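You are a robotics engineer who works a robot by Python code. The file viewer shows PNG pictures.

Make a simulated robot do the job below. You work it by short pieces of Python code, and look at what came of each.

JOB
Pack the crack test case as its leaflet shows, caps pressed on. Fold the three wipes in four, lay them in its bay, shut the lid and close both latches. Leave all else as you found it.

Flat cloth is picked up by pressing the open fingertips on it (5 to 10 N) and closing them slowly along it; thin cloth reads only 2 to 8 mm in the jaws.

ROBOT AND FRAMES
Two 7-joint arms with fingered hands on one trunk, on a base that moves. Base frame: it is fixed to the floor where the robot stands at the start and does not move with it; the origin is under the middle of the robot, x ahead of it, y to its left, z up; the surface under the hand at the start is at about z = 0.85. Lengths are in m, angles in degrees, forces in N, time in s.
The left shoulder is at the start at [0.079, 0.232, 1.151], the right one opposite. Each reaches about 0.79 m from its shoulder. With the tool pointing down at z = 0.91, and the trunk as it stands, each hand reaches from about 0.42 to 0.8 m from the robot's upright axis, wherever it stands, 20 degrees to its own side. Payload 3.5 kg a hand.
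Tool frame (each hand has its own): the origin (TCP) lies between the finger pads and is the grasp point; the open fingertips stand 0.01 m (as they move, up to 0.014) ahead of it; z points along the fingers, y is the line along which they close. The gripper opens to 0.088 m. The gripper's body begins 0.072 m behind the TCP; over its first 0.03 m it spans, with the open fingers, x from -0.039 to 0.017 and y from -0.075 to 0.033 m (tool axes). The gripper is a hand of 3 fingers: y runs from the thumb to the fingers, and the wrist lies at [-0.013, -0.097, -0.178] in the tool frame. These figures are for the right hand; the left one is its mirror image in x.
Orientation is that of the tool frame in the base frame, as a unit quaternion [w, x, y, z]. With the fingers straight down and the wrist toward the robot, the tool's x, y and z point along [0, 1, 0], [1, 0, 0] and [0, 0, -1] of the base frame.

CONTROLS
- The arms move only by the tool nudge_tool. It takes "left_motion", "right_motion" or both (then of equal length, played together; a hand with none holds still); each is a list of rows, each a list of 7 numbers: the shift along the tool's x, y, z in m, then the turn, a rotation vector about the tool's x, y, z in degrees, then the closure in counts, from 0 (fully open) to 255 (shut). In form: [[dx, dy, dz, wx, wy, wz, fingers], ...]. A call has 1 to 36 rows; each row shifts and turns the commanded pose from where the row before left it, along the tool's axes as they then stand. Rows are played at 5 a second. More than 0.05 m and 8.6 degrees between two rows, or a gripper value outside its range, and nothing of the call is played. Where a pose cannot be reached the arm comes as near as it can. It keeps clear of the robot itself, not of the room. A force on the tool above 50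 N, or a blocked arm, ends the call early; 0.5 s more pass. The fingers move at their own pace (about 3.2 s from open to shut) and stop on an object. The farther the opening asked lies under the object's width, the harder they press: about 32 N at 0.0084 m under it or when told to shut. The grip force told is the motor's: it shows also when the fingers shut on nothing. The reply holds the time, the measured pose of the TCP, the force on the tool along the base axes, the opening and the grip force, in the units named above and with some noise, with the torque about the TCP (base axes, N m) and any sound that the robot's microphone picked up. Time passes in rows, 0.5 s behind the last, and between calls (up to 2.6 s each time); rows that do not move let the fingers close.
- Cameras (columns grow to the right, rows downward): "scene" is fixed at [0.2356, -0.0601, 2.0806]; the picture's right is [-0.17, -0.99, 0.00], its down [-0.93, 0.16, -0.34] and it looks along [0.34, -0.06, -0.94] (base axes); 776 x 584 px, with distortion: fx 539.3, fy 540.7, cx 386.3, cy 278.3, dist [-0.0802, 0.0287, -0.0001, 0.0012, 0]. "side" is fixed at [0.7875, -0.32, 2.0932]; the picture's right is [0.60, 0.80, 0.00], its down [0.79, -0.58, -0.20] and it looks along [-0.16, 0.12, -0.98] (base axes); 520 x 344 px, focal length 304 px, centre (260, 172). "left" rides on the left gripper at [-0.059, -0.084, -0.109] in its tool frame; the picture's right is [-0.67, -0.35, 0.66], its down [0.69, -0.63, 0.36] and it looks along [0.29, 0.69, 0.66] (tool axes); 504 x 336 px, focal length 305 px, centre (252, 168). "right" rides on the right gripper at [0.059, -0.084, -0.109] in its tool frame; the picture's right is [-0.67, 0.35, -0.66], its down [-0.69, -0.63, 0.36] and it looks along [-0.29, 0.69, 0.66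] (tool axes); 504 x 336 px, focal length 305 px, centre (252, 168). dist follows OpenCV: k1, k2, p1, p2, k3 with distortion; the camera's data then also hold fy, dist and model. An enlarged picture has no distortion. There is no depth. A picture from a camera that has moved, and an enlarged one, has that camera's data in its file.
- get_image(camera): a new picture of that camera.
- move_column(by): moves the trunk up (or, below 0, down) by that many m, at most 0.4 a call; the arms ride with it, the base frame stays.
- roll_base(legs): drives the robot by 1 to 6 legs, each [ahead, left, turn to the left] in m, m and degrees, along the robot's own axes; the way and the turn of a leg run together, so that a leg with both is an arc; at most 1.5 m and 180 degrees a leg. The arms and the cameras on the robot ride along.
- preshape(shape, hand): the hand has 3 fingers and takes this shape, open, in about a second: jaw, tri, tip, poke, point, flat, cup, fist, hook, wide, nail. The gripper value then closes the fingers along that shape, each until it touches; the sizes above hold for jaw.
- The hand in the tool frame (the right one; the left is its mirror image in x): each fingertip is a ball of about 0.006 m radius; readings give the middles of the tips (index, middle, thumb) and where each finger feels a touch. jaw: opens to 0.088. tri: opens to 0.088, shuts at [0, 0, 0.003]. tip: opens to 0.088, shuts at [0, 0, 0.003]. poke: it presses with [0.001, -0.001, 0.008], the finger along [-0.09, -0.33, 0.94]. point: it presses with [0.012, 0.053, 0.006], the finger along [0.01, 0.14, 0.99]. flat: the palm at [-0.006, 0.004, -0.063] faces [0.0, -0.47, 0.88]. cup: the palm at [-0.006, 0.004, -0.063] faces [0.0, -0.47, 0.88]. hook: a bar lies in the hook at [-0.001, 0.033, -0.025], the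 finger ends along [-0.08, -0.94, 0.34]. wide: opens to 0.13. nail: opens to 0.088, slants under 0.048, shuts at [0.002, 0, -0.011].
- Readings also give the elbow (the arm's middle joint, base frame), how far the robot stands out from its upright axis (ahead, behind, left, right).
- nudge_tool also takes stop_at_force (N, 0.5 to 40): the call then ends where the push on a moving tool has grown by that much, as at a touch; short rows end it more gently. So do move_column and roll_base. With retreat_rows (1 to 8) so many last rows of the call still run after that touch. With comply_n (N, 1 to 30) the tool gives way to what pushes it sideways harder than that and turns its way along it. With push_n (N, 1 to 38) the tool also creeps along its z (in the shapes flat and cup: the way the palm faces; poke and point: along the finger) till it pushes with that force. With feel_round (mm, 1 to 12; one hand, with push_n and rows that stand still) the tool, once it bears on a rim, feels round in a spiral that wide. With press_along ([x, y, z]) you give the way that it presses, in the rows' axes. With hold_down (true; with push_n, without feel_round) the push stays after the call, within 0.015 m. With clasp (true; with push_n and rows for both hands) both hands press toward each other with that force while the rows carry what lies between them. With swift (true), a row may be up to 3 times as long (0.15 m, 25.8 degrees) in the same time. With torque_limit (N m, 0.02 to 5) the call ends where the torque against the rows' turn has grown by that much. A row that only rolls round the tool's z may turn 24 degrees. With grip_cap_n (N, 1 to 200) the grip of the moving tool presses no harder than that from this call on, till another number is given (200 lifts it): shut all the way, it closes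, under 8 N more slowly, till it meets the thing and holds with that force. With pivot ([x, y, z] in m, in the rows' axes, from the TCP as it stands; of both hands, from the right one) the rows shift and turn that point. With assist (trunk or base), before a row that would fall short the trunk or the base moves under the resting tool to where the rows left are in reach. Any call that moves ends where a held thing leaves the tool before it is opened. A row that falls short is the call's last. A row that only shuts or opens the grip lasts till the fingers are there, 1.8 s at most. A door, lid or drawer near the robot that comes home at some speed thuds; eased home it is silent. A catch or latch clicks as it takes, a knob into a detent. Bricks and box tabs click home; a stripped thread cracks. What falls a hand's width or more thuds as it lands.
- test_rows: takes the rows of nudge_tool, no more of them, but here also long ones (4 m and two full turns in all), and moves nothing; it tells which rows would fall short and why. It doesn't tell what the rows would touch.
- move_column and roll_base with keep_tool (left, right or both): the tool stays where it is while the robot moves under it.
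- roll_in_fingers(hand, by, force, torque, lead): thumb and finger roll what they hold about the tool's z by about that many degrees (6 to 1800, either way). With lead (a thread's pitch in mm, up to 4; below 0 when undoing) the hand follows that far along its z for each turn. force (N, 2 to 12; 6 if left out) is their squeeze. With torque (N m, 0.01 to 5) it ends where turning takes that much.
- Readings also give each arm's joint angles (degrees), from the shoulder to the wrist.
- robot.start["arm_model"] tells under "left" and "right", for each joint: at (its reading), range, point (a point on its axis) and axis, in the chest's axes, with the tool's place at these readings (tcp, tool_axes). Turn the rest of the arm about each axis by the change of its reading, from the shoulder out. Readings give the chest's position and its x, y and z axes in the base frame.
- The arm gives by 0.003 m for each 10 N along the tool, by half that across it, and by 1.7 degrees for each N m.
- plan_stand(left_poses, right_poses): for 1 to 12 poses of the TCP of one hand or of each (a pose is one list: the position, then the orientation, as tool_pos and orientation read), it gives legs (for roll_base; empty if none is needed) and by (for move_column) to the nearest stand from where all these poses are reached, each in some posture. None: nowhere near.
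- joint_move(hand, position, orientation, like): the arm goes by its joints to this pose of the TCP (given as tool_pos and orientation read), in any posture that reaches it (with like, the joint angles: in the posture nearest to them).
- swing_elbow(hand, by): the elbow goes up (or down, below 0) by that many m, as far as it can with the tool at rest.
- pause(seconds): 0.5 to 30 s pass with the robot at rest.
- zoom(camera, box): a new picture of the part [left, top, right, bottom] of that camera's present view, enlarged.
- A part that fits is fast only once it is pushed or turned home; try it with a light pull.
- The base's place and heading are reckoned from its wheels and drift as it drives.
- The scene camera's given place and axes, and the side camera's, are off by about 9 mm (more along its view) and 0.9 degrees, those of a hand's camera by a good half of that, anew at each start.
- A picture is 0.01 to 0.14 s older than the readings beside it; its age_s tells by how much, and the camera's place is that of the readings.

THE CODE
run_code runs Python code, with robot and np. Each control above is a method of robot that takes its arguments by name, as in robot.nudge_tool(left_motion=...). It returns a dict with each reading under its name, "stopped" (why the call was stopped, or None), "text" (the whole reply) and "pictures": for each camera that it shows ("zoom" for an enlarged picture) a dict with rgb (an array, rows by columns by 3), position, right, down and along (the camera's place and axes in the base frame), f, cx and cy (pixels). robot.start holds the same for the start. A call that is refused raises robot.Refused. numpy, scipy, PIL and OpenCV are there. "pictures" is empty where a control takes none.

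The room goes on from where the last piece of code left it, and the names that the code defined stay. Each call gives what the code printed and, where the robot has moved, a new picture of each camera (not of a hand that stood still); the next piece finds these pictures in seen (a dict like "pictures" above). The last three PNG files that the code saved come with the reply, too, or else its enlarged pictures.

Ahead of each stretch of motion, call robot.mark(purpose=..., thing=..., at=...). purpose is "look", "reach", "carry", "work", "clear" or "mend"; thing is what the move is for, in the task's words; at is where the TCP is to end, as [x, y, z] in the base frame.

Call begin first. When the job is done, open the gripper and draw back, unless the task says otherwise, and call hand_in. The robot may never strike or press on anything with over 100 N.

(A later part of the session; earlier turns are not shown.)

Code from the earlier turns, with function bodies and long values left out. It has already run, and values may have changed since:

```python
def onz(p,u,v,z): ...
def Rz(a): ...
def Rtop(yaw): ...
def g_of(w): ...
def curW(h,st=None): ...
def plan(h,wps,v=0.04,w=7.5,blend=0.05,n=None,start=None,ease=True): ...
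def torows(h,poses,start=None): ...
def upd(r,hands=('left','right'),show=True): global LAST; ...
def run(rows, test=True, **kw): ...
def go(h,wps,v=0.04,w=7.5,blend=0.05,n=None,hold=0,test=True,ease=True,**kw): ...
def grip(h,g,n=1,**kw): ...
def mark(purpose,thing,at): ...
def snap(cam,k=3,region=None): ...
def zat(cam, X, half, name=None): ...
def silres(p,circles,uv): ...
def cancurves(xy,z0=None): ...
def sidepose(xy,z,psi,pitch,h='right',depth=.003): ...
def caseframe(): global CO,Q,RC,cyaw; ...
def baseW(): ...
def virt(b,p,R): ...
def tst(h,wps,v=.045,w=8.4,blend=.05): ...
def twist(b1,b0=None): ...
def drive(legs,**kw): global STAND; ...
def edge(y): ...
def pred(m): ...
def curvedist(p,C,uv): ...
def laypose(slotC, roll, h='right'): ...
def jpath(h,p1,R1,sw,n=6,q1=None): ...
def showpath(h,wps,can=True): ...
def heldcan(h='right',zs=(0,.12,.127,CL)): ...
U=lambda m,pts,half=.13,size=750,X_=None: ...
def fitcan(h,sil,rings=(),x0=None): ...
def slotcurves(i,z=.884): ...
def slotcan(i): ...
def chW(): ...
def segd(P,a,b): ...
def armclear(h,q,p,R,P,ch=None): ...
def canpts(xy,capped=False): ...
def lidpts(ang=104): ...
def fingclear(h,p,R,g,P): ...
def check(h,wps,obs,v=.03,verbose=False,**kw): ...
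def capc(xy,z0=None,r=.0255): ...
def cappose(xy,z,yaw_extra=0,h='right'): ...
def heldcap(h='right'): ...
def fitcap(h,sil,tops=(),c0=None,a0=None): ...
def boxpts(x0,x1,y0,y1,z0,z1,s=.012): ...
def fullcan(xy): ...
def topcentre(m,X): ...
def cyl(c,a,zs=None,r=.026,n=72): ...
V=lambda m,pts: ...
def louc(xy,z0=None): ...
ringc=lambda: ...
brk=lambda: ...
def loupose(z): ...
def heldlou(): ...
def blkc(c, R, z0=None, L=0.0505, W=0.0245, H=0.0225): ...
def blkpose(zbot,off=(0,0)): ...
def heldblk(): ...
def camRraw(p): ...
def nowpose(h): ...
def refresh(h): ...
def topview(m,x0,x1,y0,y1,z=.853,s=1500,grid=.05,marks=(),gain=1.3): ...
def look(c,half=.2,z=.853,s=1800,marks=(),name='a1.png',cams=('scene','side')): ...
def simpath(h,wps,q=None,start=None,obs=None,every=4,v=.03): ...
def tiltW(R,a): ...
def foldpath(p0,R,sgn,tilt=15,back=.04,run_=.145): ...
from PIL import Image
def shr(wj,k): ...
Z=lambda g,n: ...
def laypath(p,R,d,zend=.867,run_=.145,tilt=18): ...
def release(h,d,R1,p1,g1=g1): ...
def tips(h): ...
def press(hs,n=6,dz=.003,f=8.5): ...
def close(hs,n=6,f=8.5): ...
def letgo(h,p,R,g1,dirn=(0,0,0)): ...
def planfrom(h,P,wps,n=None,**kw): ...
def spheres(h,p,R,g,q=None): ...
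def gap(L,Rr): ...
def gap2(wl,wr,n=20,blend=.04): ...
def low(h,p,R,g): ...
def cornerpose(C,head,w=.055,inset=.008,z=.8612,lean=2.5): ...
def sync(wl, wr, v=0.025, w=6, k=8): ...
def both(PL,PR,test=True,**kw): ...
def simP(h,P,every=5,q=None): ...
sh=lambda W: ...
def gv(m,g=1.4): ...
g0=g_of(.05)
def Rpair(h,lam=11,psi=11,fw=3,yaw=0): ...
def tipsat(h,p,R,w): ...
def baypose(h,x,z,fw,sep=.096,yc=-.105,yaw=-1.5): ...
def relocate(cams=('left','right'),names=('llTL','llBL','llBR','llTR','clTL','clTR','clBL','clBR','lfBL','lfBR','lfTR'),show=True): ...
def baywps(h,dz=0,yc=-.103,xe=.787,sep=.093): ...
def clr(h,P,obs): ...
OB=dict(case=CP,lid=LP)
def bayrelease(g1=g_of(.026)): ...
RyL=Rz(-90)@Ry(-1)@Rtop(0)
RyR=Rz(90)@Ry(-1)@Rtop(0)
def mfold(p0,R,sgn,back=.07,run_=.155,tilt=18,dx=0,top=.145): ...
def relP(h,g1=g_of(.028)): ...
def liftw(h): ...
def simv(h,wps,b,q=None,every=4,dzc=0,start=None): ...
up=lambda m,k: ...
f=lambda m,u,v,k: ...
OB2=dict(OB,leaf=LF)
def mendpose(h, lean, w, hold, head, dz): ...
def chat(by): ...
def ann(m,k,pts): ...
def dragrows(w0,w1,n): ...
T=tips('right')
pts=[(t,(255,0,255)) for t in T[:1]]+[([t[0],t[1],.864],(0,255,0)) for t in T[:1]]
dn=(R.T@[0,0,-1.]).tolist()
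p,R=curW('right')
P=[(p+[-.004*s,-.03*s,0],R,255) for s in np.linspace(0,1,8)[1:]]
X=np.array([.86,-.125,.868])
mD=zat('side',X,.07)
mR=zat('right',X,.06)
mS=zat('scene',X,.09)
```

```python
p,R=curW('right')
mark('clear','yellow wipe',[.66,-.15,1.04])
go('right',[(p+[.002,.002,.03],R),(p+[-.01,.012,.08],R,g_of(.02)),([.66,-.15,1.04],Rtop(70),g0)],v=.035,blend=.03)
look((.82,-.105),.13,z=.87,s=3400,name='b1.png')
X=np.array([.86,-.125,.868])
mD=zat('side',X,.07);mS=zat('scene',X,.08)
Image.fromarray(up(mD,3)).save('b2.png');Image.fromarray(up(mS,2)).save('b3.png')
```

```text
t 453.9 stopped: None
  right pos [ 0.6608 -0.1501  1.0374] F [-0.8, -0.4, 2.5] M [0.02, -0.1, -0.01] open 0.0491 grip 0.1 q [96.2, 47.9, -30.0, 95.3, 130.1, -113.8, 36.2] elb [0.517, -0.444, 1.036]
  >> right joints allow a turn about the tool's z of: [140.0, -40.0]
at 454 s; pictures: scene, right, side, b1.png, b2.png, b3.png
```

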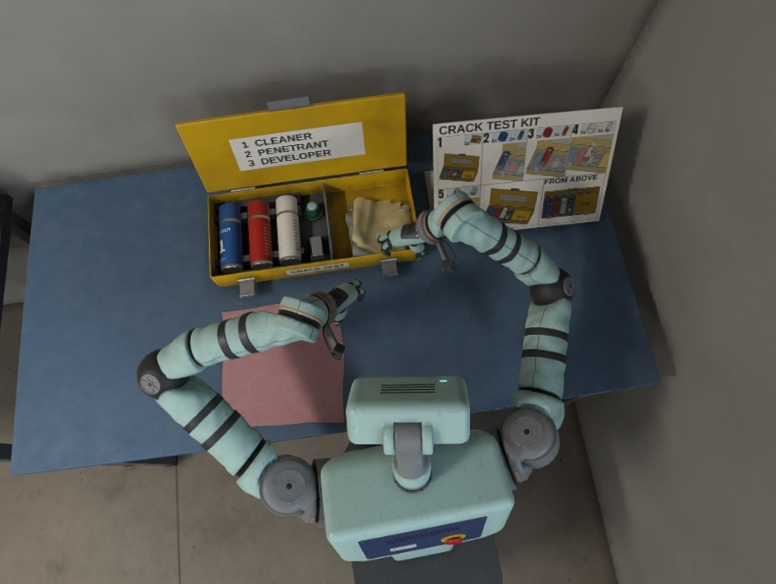

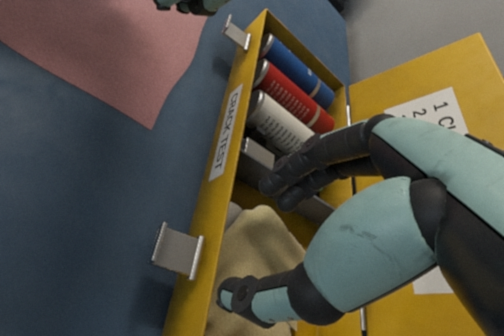

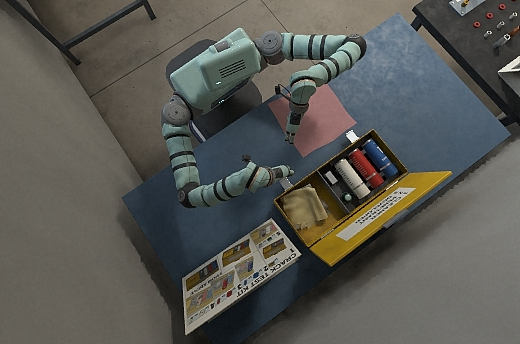

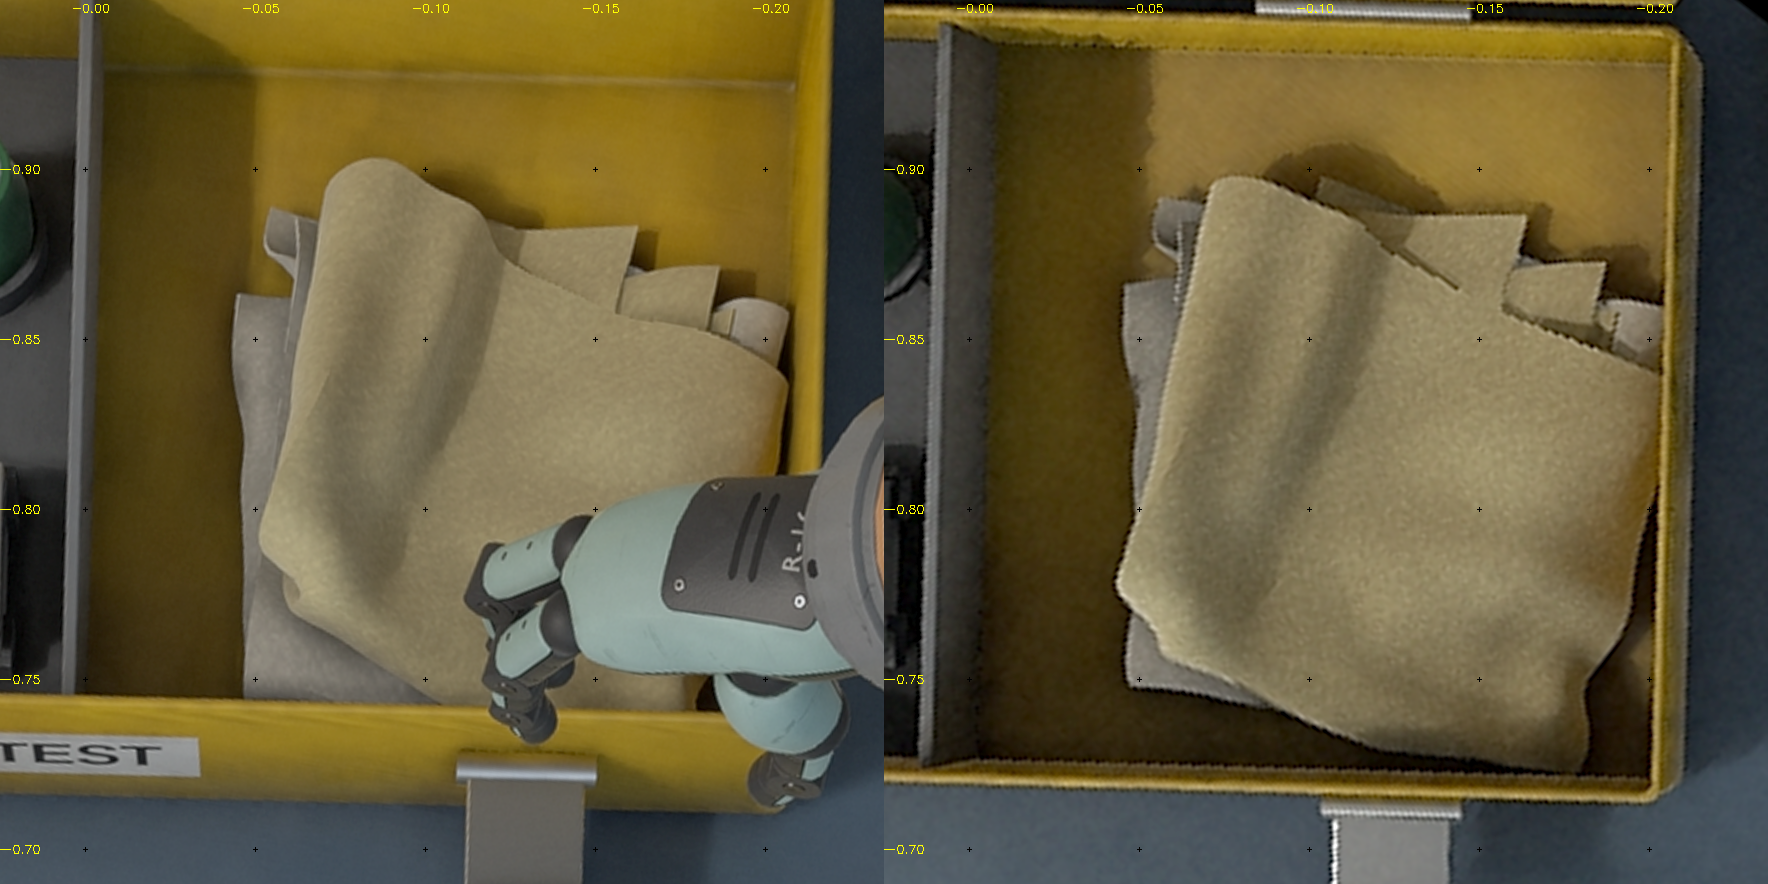

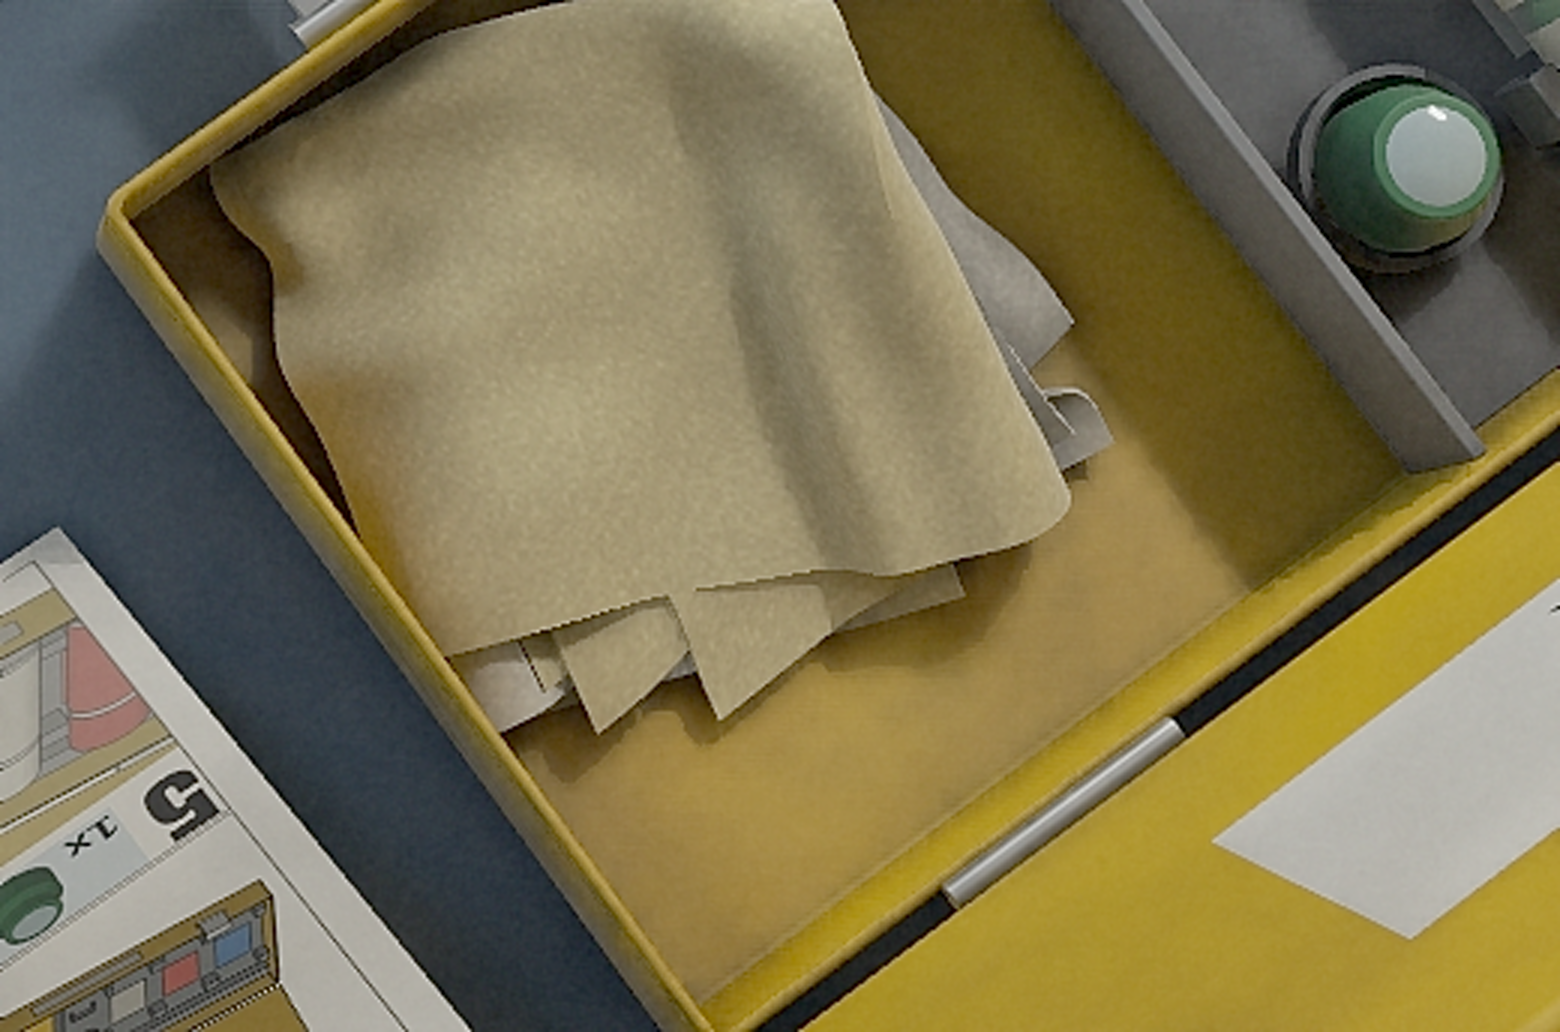

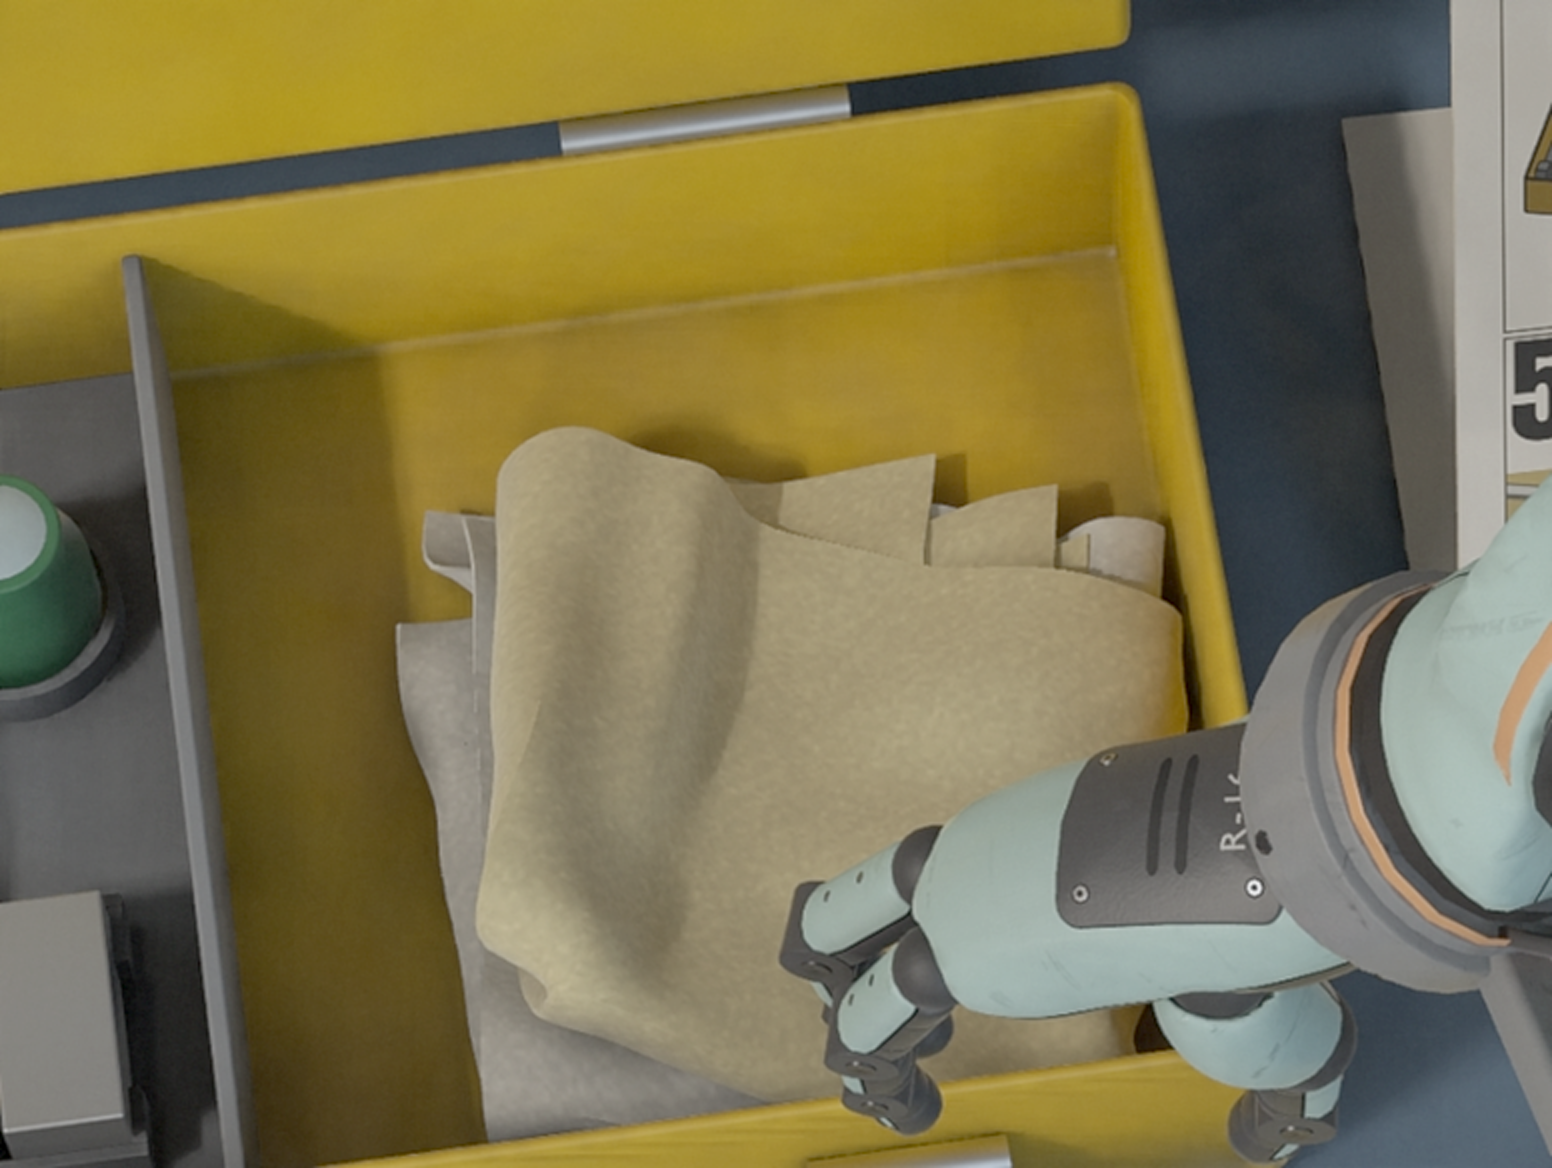

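```python
mark('reach','pink wipe',[.632,.147,.87])
r=robot.move_column(by=.15,keep_tool='both');upd(r)
drive([twist([.10,.14,0])])
for h in('left','right'): print(curW(h)[0])
ms=relocate()
look((.515,.16),.2,z=.853,s=2200,name='b2.png')
```

```text
t 456.6 stopped: None
  left pos [ 0.5596 -0.0198  1.038 ] F [-0.6, -0.2, 0.5] M [0.03, 0.09, 0.11] open 0.0497 grip 0.0 q [78.5, 58.7, -60.3, 123.0, 91.4, -77.0, 60.5] elb [0.418, 0.327, 1.192]
  right pos [ 0.6606 -0.1498  1.0368] F [-0.8, -0.7, 2.4] M [-0.09, -0.12, -0.02] open 0.0491 grip 0.0 q [64.8, 33.5, -29.1, 88.2, 106.1, -102.5, 13.9] elb [0.44, -0.426, 1.088]
t 459.0 stopped: None
  left pos [0.5377 0.2052 1.039 ] F [-0.4, -2.1, 0.9] M [0.25, -0.08, -0.03] open 0.0497 grip 0.1 q [78.6, 58.8, -60.2, 123.1, 91.5, -77.1, 60.6] elb [0.401, 0.553, 1.192]
  right pos [0.6378 0.0743 1.038 ] F [-1.3, 0.0, 1.5] M [-0.08, -0.17, -0.09] open 0.0491 grip 0.0 q [65.0, 33.6, -29.1, 88.3, 106.2, -102.5, 14.0] elb [0.419, -0.2009, 1.088]
base [0.0982 0.1381 0.2584] chest [0.0997, 0.1376, 1.1849] [0.58, 0.24, 0.48, 0.41]
[0.5377 0.2052 1.039 ]
[0.6378 0.0743 1.038 ]
left llTL 40 358
left llBL 185 400
left llBR 310 96
left llTR 200 31
left clTL 480 348
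left clTR 533 155
left clBL 508 362
left clBR 556 176
right llBL 832 482
right clTL 468 501
right clBL 436 511
at 459 s; pictures: scene, right, left, side, b1.png, b2.png
```

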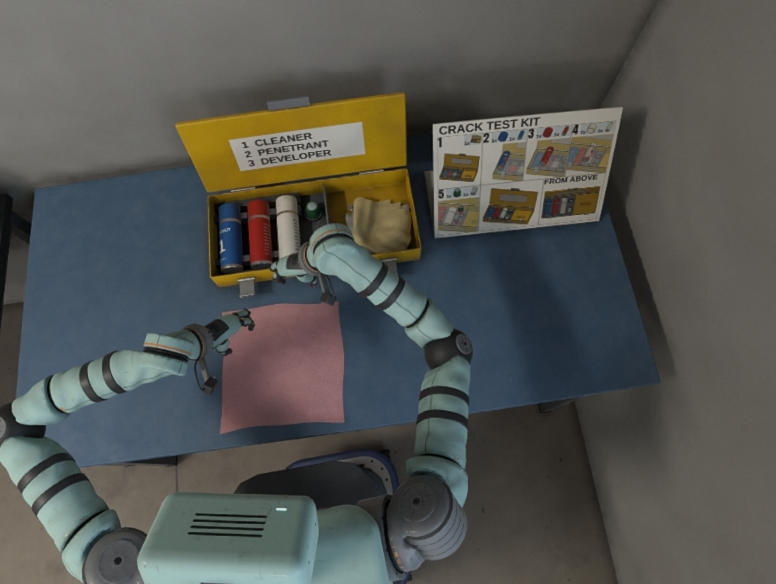

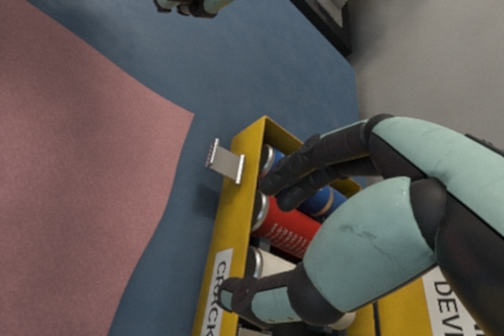

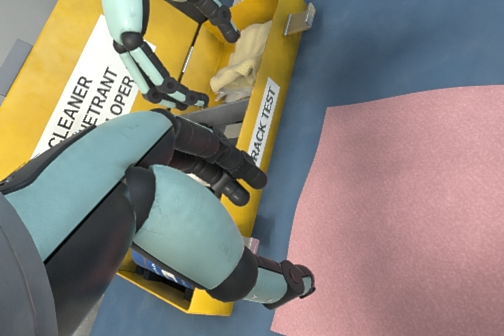

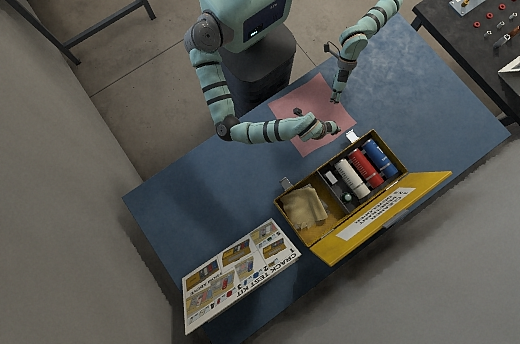

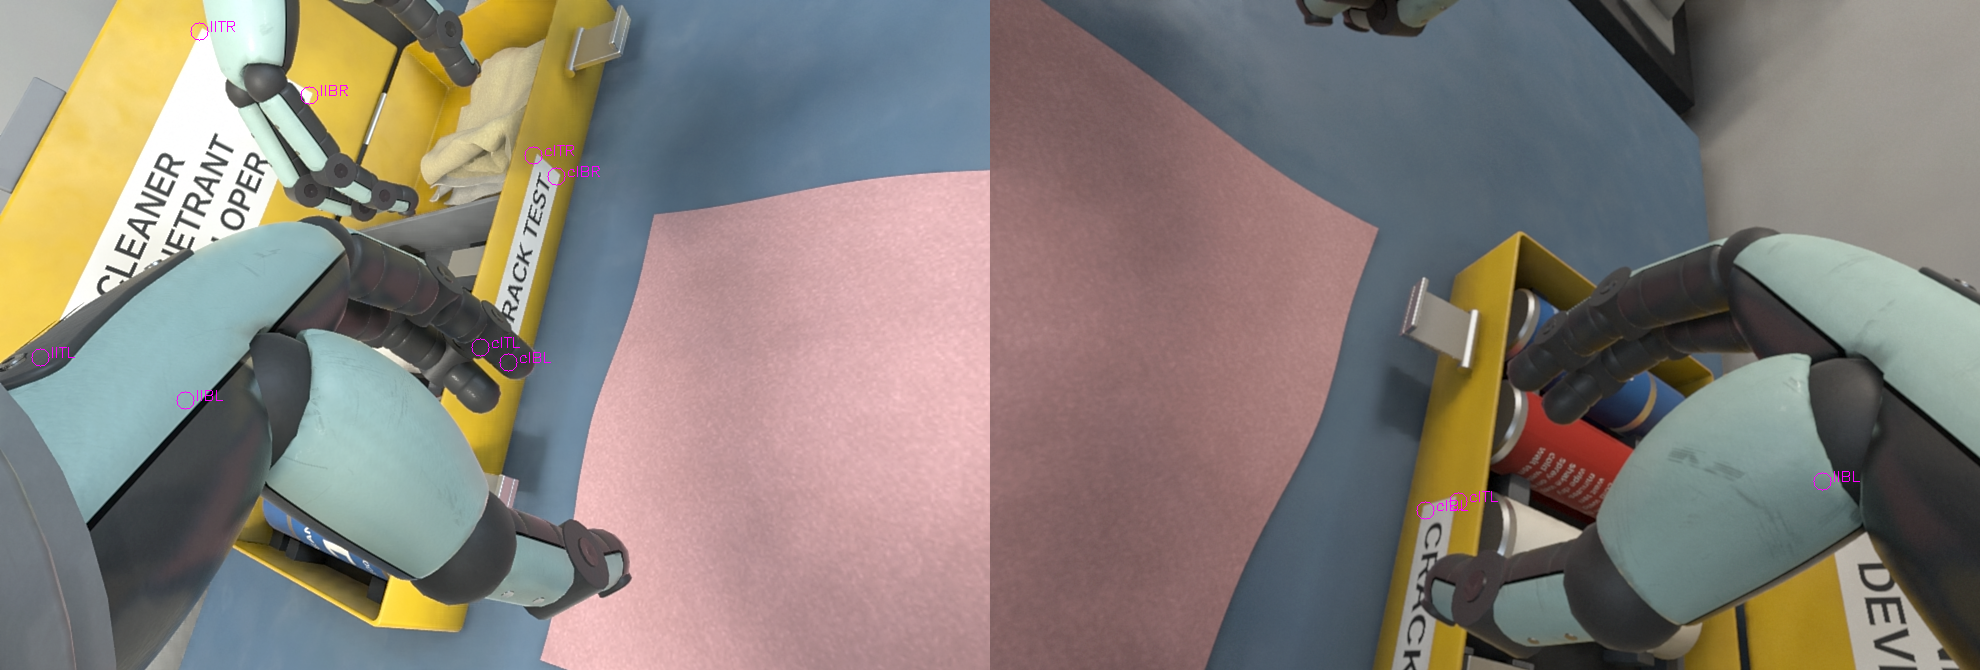

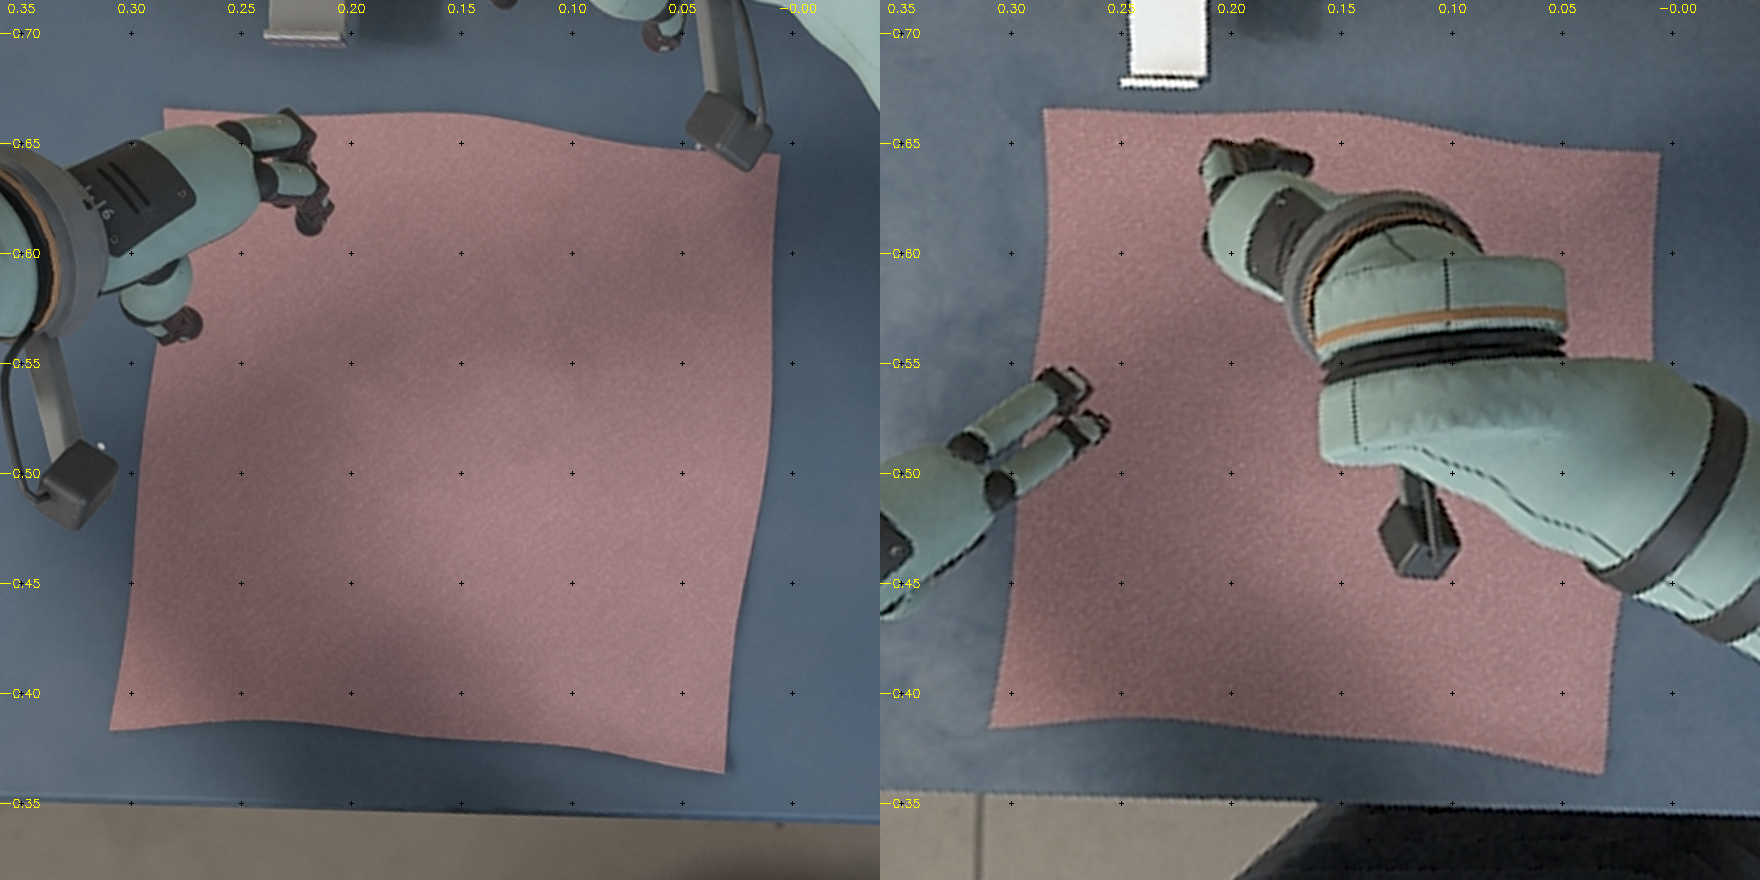

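```python
print(onz(ms['left'],654,214,.853),onz(ms['left'],541,660,.853),onz(ms['right'],389,229,.853))
m=zat('left',np.array([.83,-.09,.885]),.07);Image.fromarray(up(m,3)).save('b1.png')
```

```text
[0.6413 0.0059 0.853 ] [0.6634 0.2855 0.853 ] [0.665  0.2891 0.853 ]
at 459 s; pictures: b1.png
```

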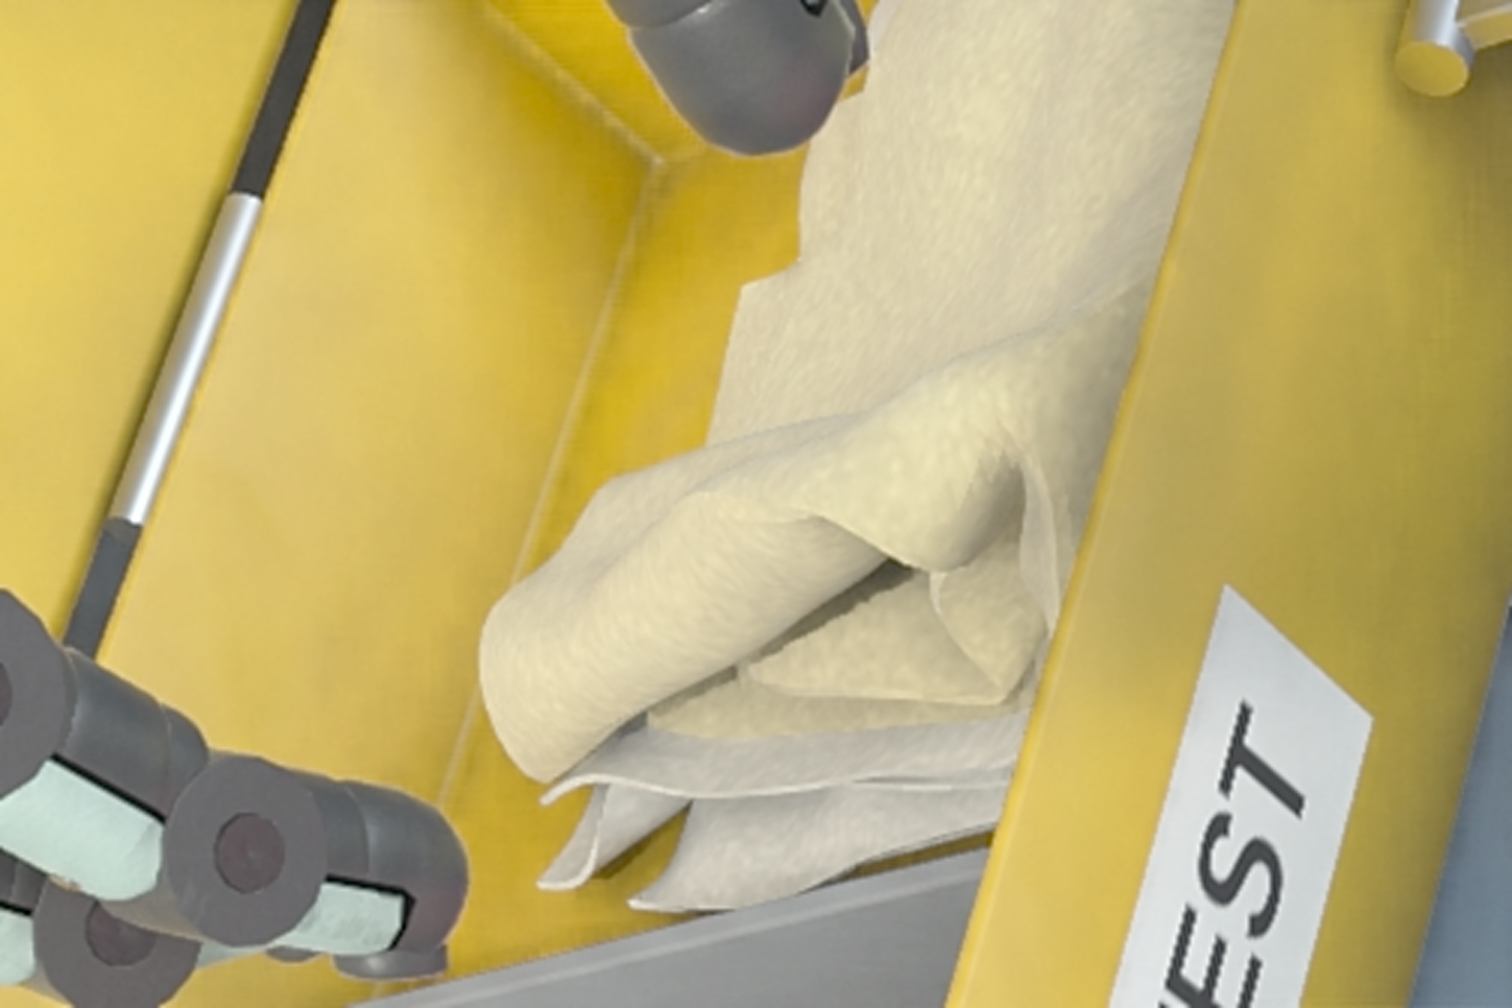

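```python
yawp=-4.9
RLp=Rz(yawp)@RyL;RRp=Rz(yawp)@RyR
pn=np.array([.404,.171,.8615]);pf=np.array([.635,.151,.8615])
wl=[(pn+[.01,0,.06],RLp,g0),(pn+[0,0,.004],RLp,g0)];wr=[(pf+[0,-.005,.06],RRp,g0),(pf+[0,0,.004],RRp,g0)]
n=max(len(plan('left',wl,.035)),len(plan('right',wr,.035)))
PL,PR=plan('left',wl,.035,n=n),plan('right',wr,.035,n=n)
print(n,clr('right',PR,OB),min(gap(a_,b_) for a_,b_ in zip(PL,PR)))
mark('reach','pink wipe',pf)
both(PL,PR)
mark('work','pink wipe',pf)
press(['left','right'],n=6,dz=.003,f=9)
for h in('left','right'): print(tips(h))
look((.515,.16),.2,z=.853,s=2200,name='b1.png')
```

```text
10 {'case': (0.015, 'f', 9), 'lid': (0.274, 'wrist', 9)} (0.064, 'f', 'f')
t 461.4 stopped: None
  left pos [0.403  0.171  0.8655] F [1.0, 0.2, 1.4] M [0.17, -0.04, -0.07] open 0.0497 grip 0.0 q [53.8, 48.8, -68.8, 125.0, 85.8, -61.1, 2.4] elb [0.369, 0.546, 1.062]
  right pos [0.6348 0.1507 0.8653] F [-0.5, 0.2, 1.8] M [0.02, -0.14, -0.06] open 0.0491 grip 0.0 q [56.4, 15.2, -33.5, 66.4, 92.9, -87.4, -21.6] elb [0.398, -0.122, 1.016]
  >> left joints allow a turn about the tool's z of: [250.0, -120.0] | right joints allow a turn about the tool's z of: [120.0, -40.0]
t 463.1 stopped: None
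  left pos [0.4033 0.1704 0.8604] F [0.5, 0.7, 8.2] M [0.16, -0.14, 0.0] open 0.0489 grip 0.0 q [53.6, 48.2, -69.2, 124.2, 85.4, -61.0, 1.9] elb [0.369, 0.544, 1.059]
  right pos [0.6345 0.1509 0.8621] F [0.5, 1.6, 8.9] M [-0.2, -0.15, -0.16] open 0.0515 grip 0.0 q [56.4, 14.9, -33.6, 65.7, 92.5, -87.0, -22.2] elb [0.398, -0.12, 1.015]
  >> left joints allow a turn about the tool's z of: [250.0, -130.0] | right joints allow a turn about the tool's z of: [120.0, -40.0]
['left_mean force: [0.3, -0.05, 6.57]', 'right_mean force: [-0.25, 1.39, 8.03]']
[[0.3953 0.1401 0.8574]
 [0.4108 0.1389 0.8571]
 [0.4068 0.2021 0.8579]]
[[0.632  0.183  0.8577]
 [0.6465 0.1815 0.8599]
 [0.6326 0.1196 0.8584]]
at 463 s; pictures: scene, right, left, side, b1.png
```

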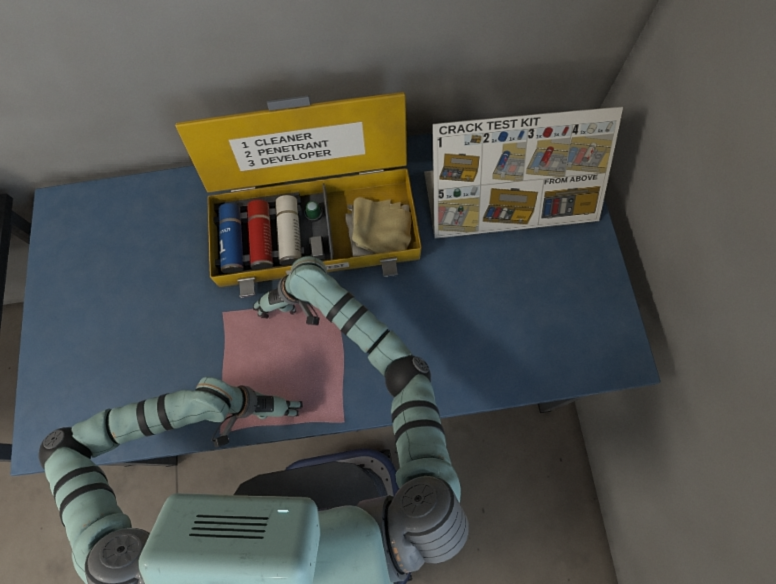

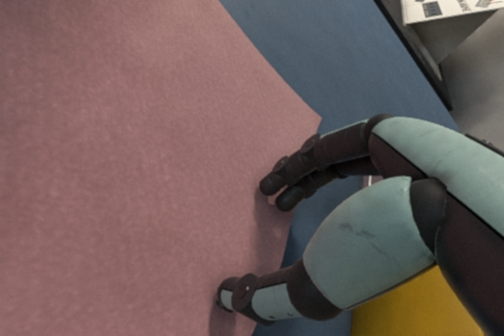

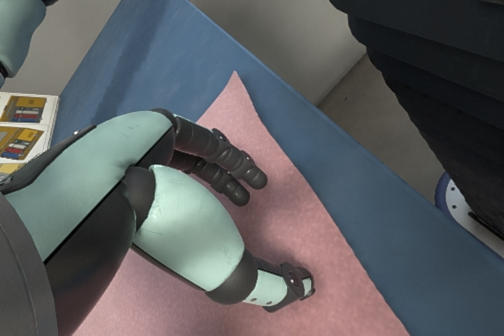

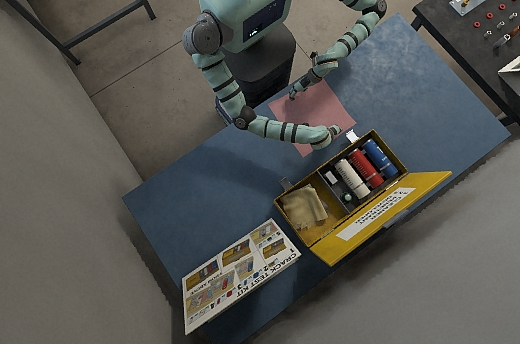

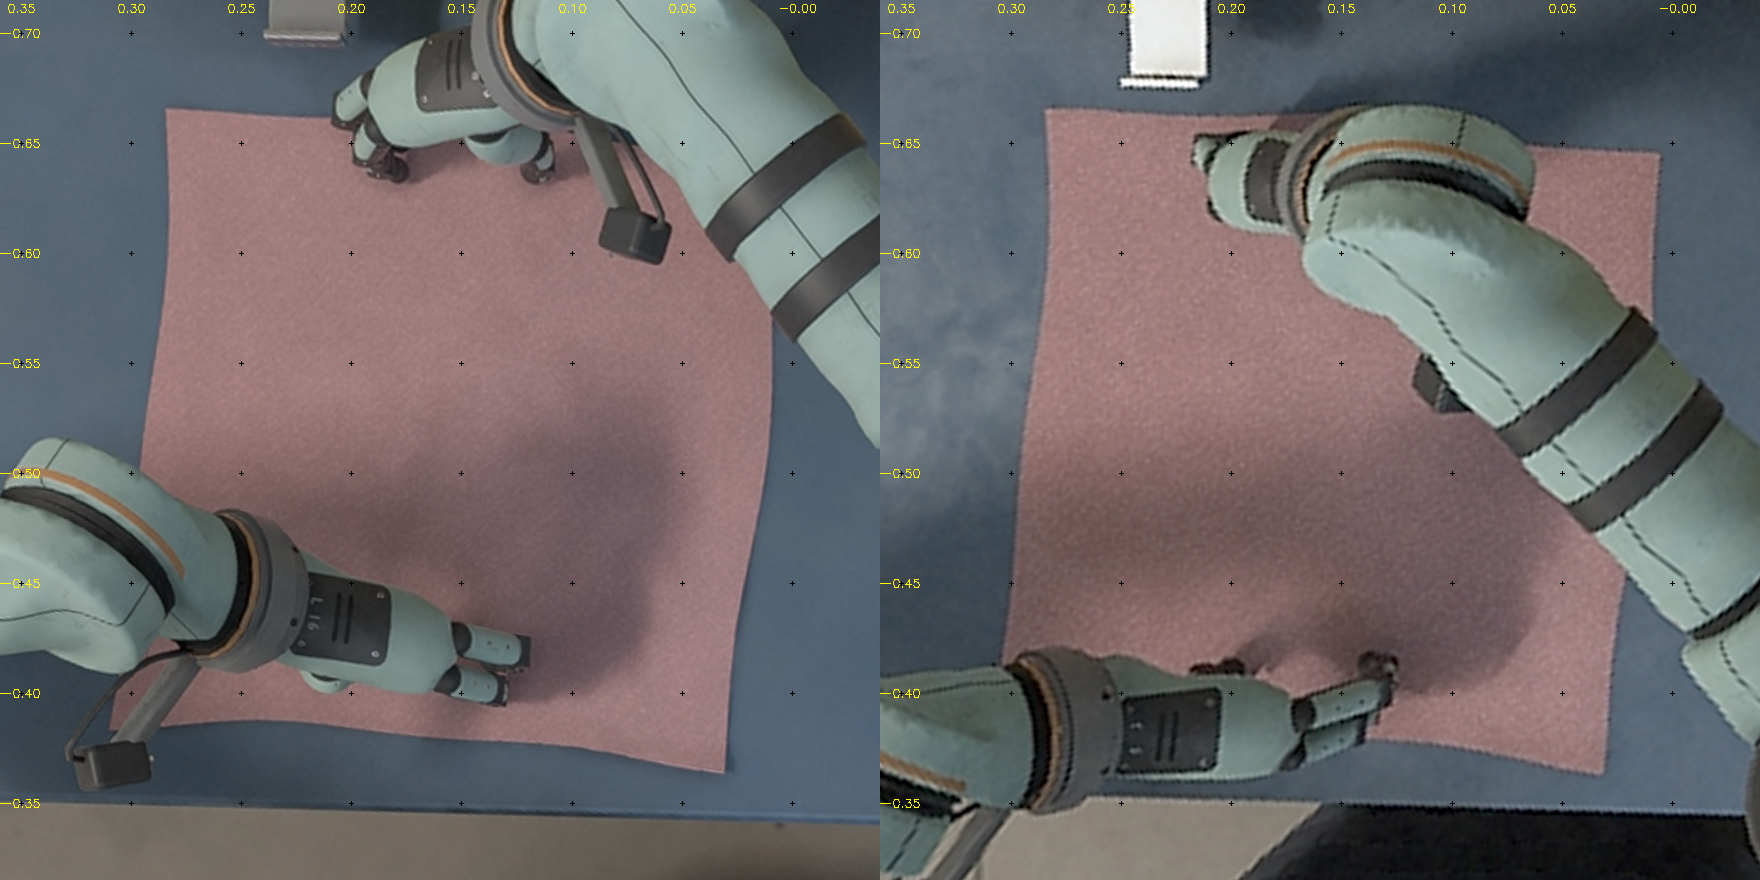

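```python
close(['left','right'],n=10,f=9)
for h in('left','right'): print(tips(h))
look((.515,.16),.2,z=.853,s=2200,name='b1.png')
```

```text
t 469.0 stopped: None
  left pos [0.4036 0.1707 0.8598] F [2.0, 1.4, 9.0] M [0.0, -0.17, 0.06] open 0.0055 grip 31.9 q [53.2, 48.4, -69.0, 124.0, 85.4, -60.3, 1.1] elb [0.367, 0.545, 1.058]
  right pos [0.6342 0.1514 0.8605] F [-1.3, -0.2, 9.5] M [0.15, -0.08, -0.15] open 0.0055 grip 31.6 q [56.1, 14.8, -33.4, 65.4, 92.6, -86.6, -22.8] elb [0.397, -0.12, 1.014]
  >> left joints allow a turn about the tool's z of: [250.0, -130.0] | right joints allow a turn about the tool's z of: [120.0, -40.0]
['left_mean force: [0.48, -0.99, 8.6]', 'left_fingertips: [[-0.0052, 0.0087, 0.0031], [0.0083, 0.0066, 0.0015], [-0.0012, -0.0031, 0.0011]]', 'right_mean force: [-1.02, 0.67, 8.65]', 'right_fingertips: [[0.0046, 0.0071, 0.0021], [-0.0091, 0.0086, 0.0017], [-0.0008, 0.001, -0.0004]]']
[[0.3977 0.1624 0.8569]
 [0.4113 0.1634 0.8584]
 [0.4027 0.1739 0.8586]]
[[0.6303 0.159  0.8586]
 [0.644  0.1592 0.8589]
 [0.6351 0.1523 0.8609]]
at 469 s; pictures: scene, right, left, side, b1.png
```

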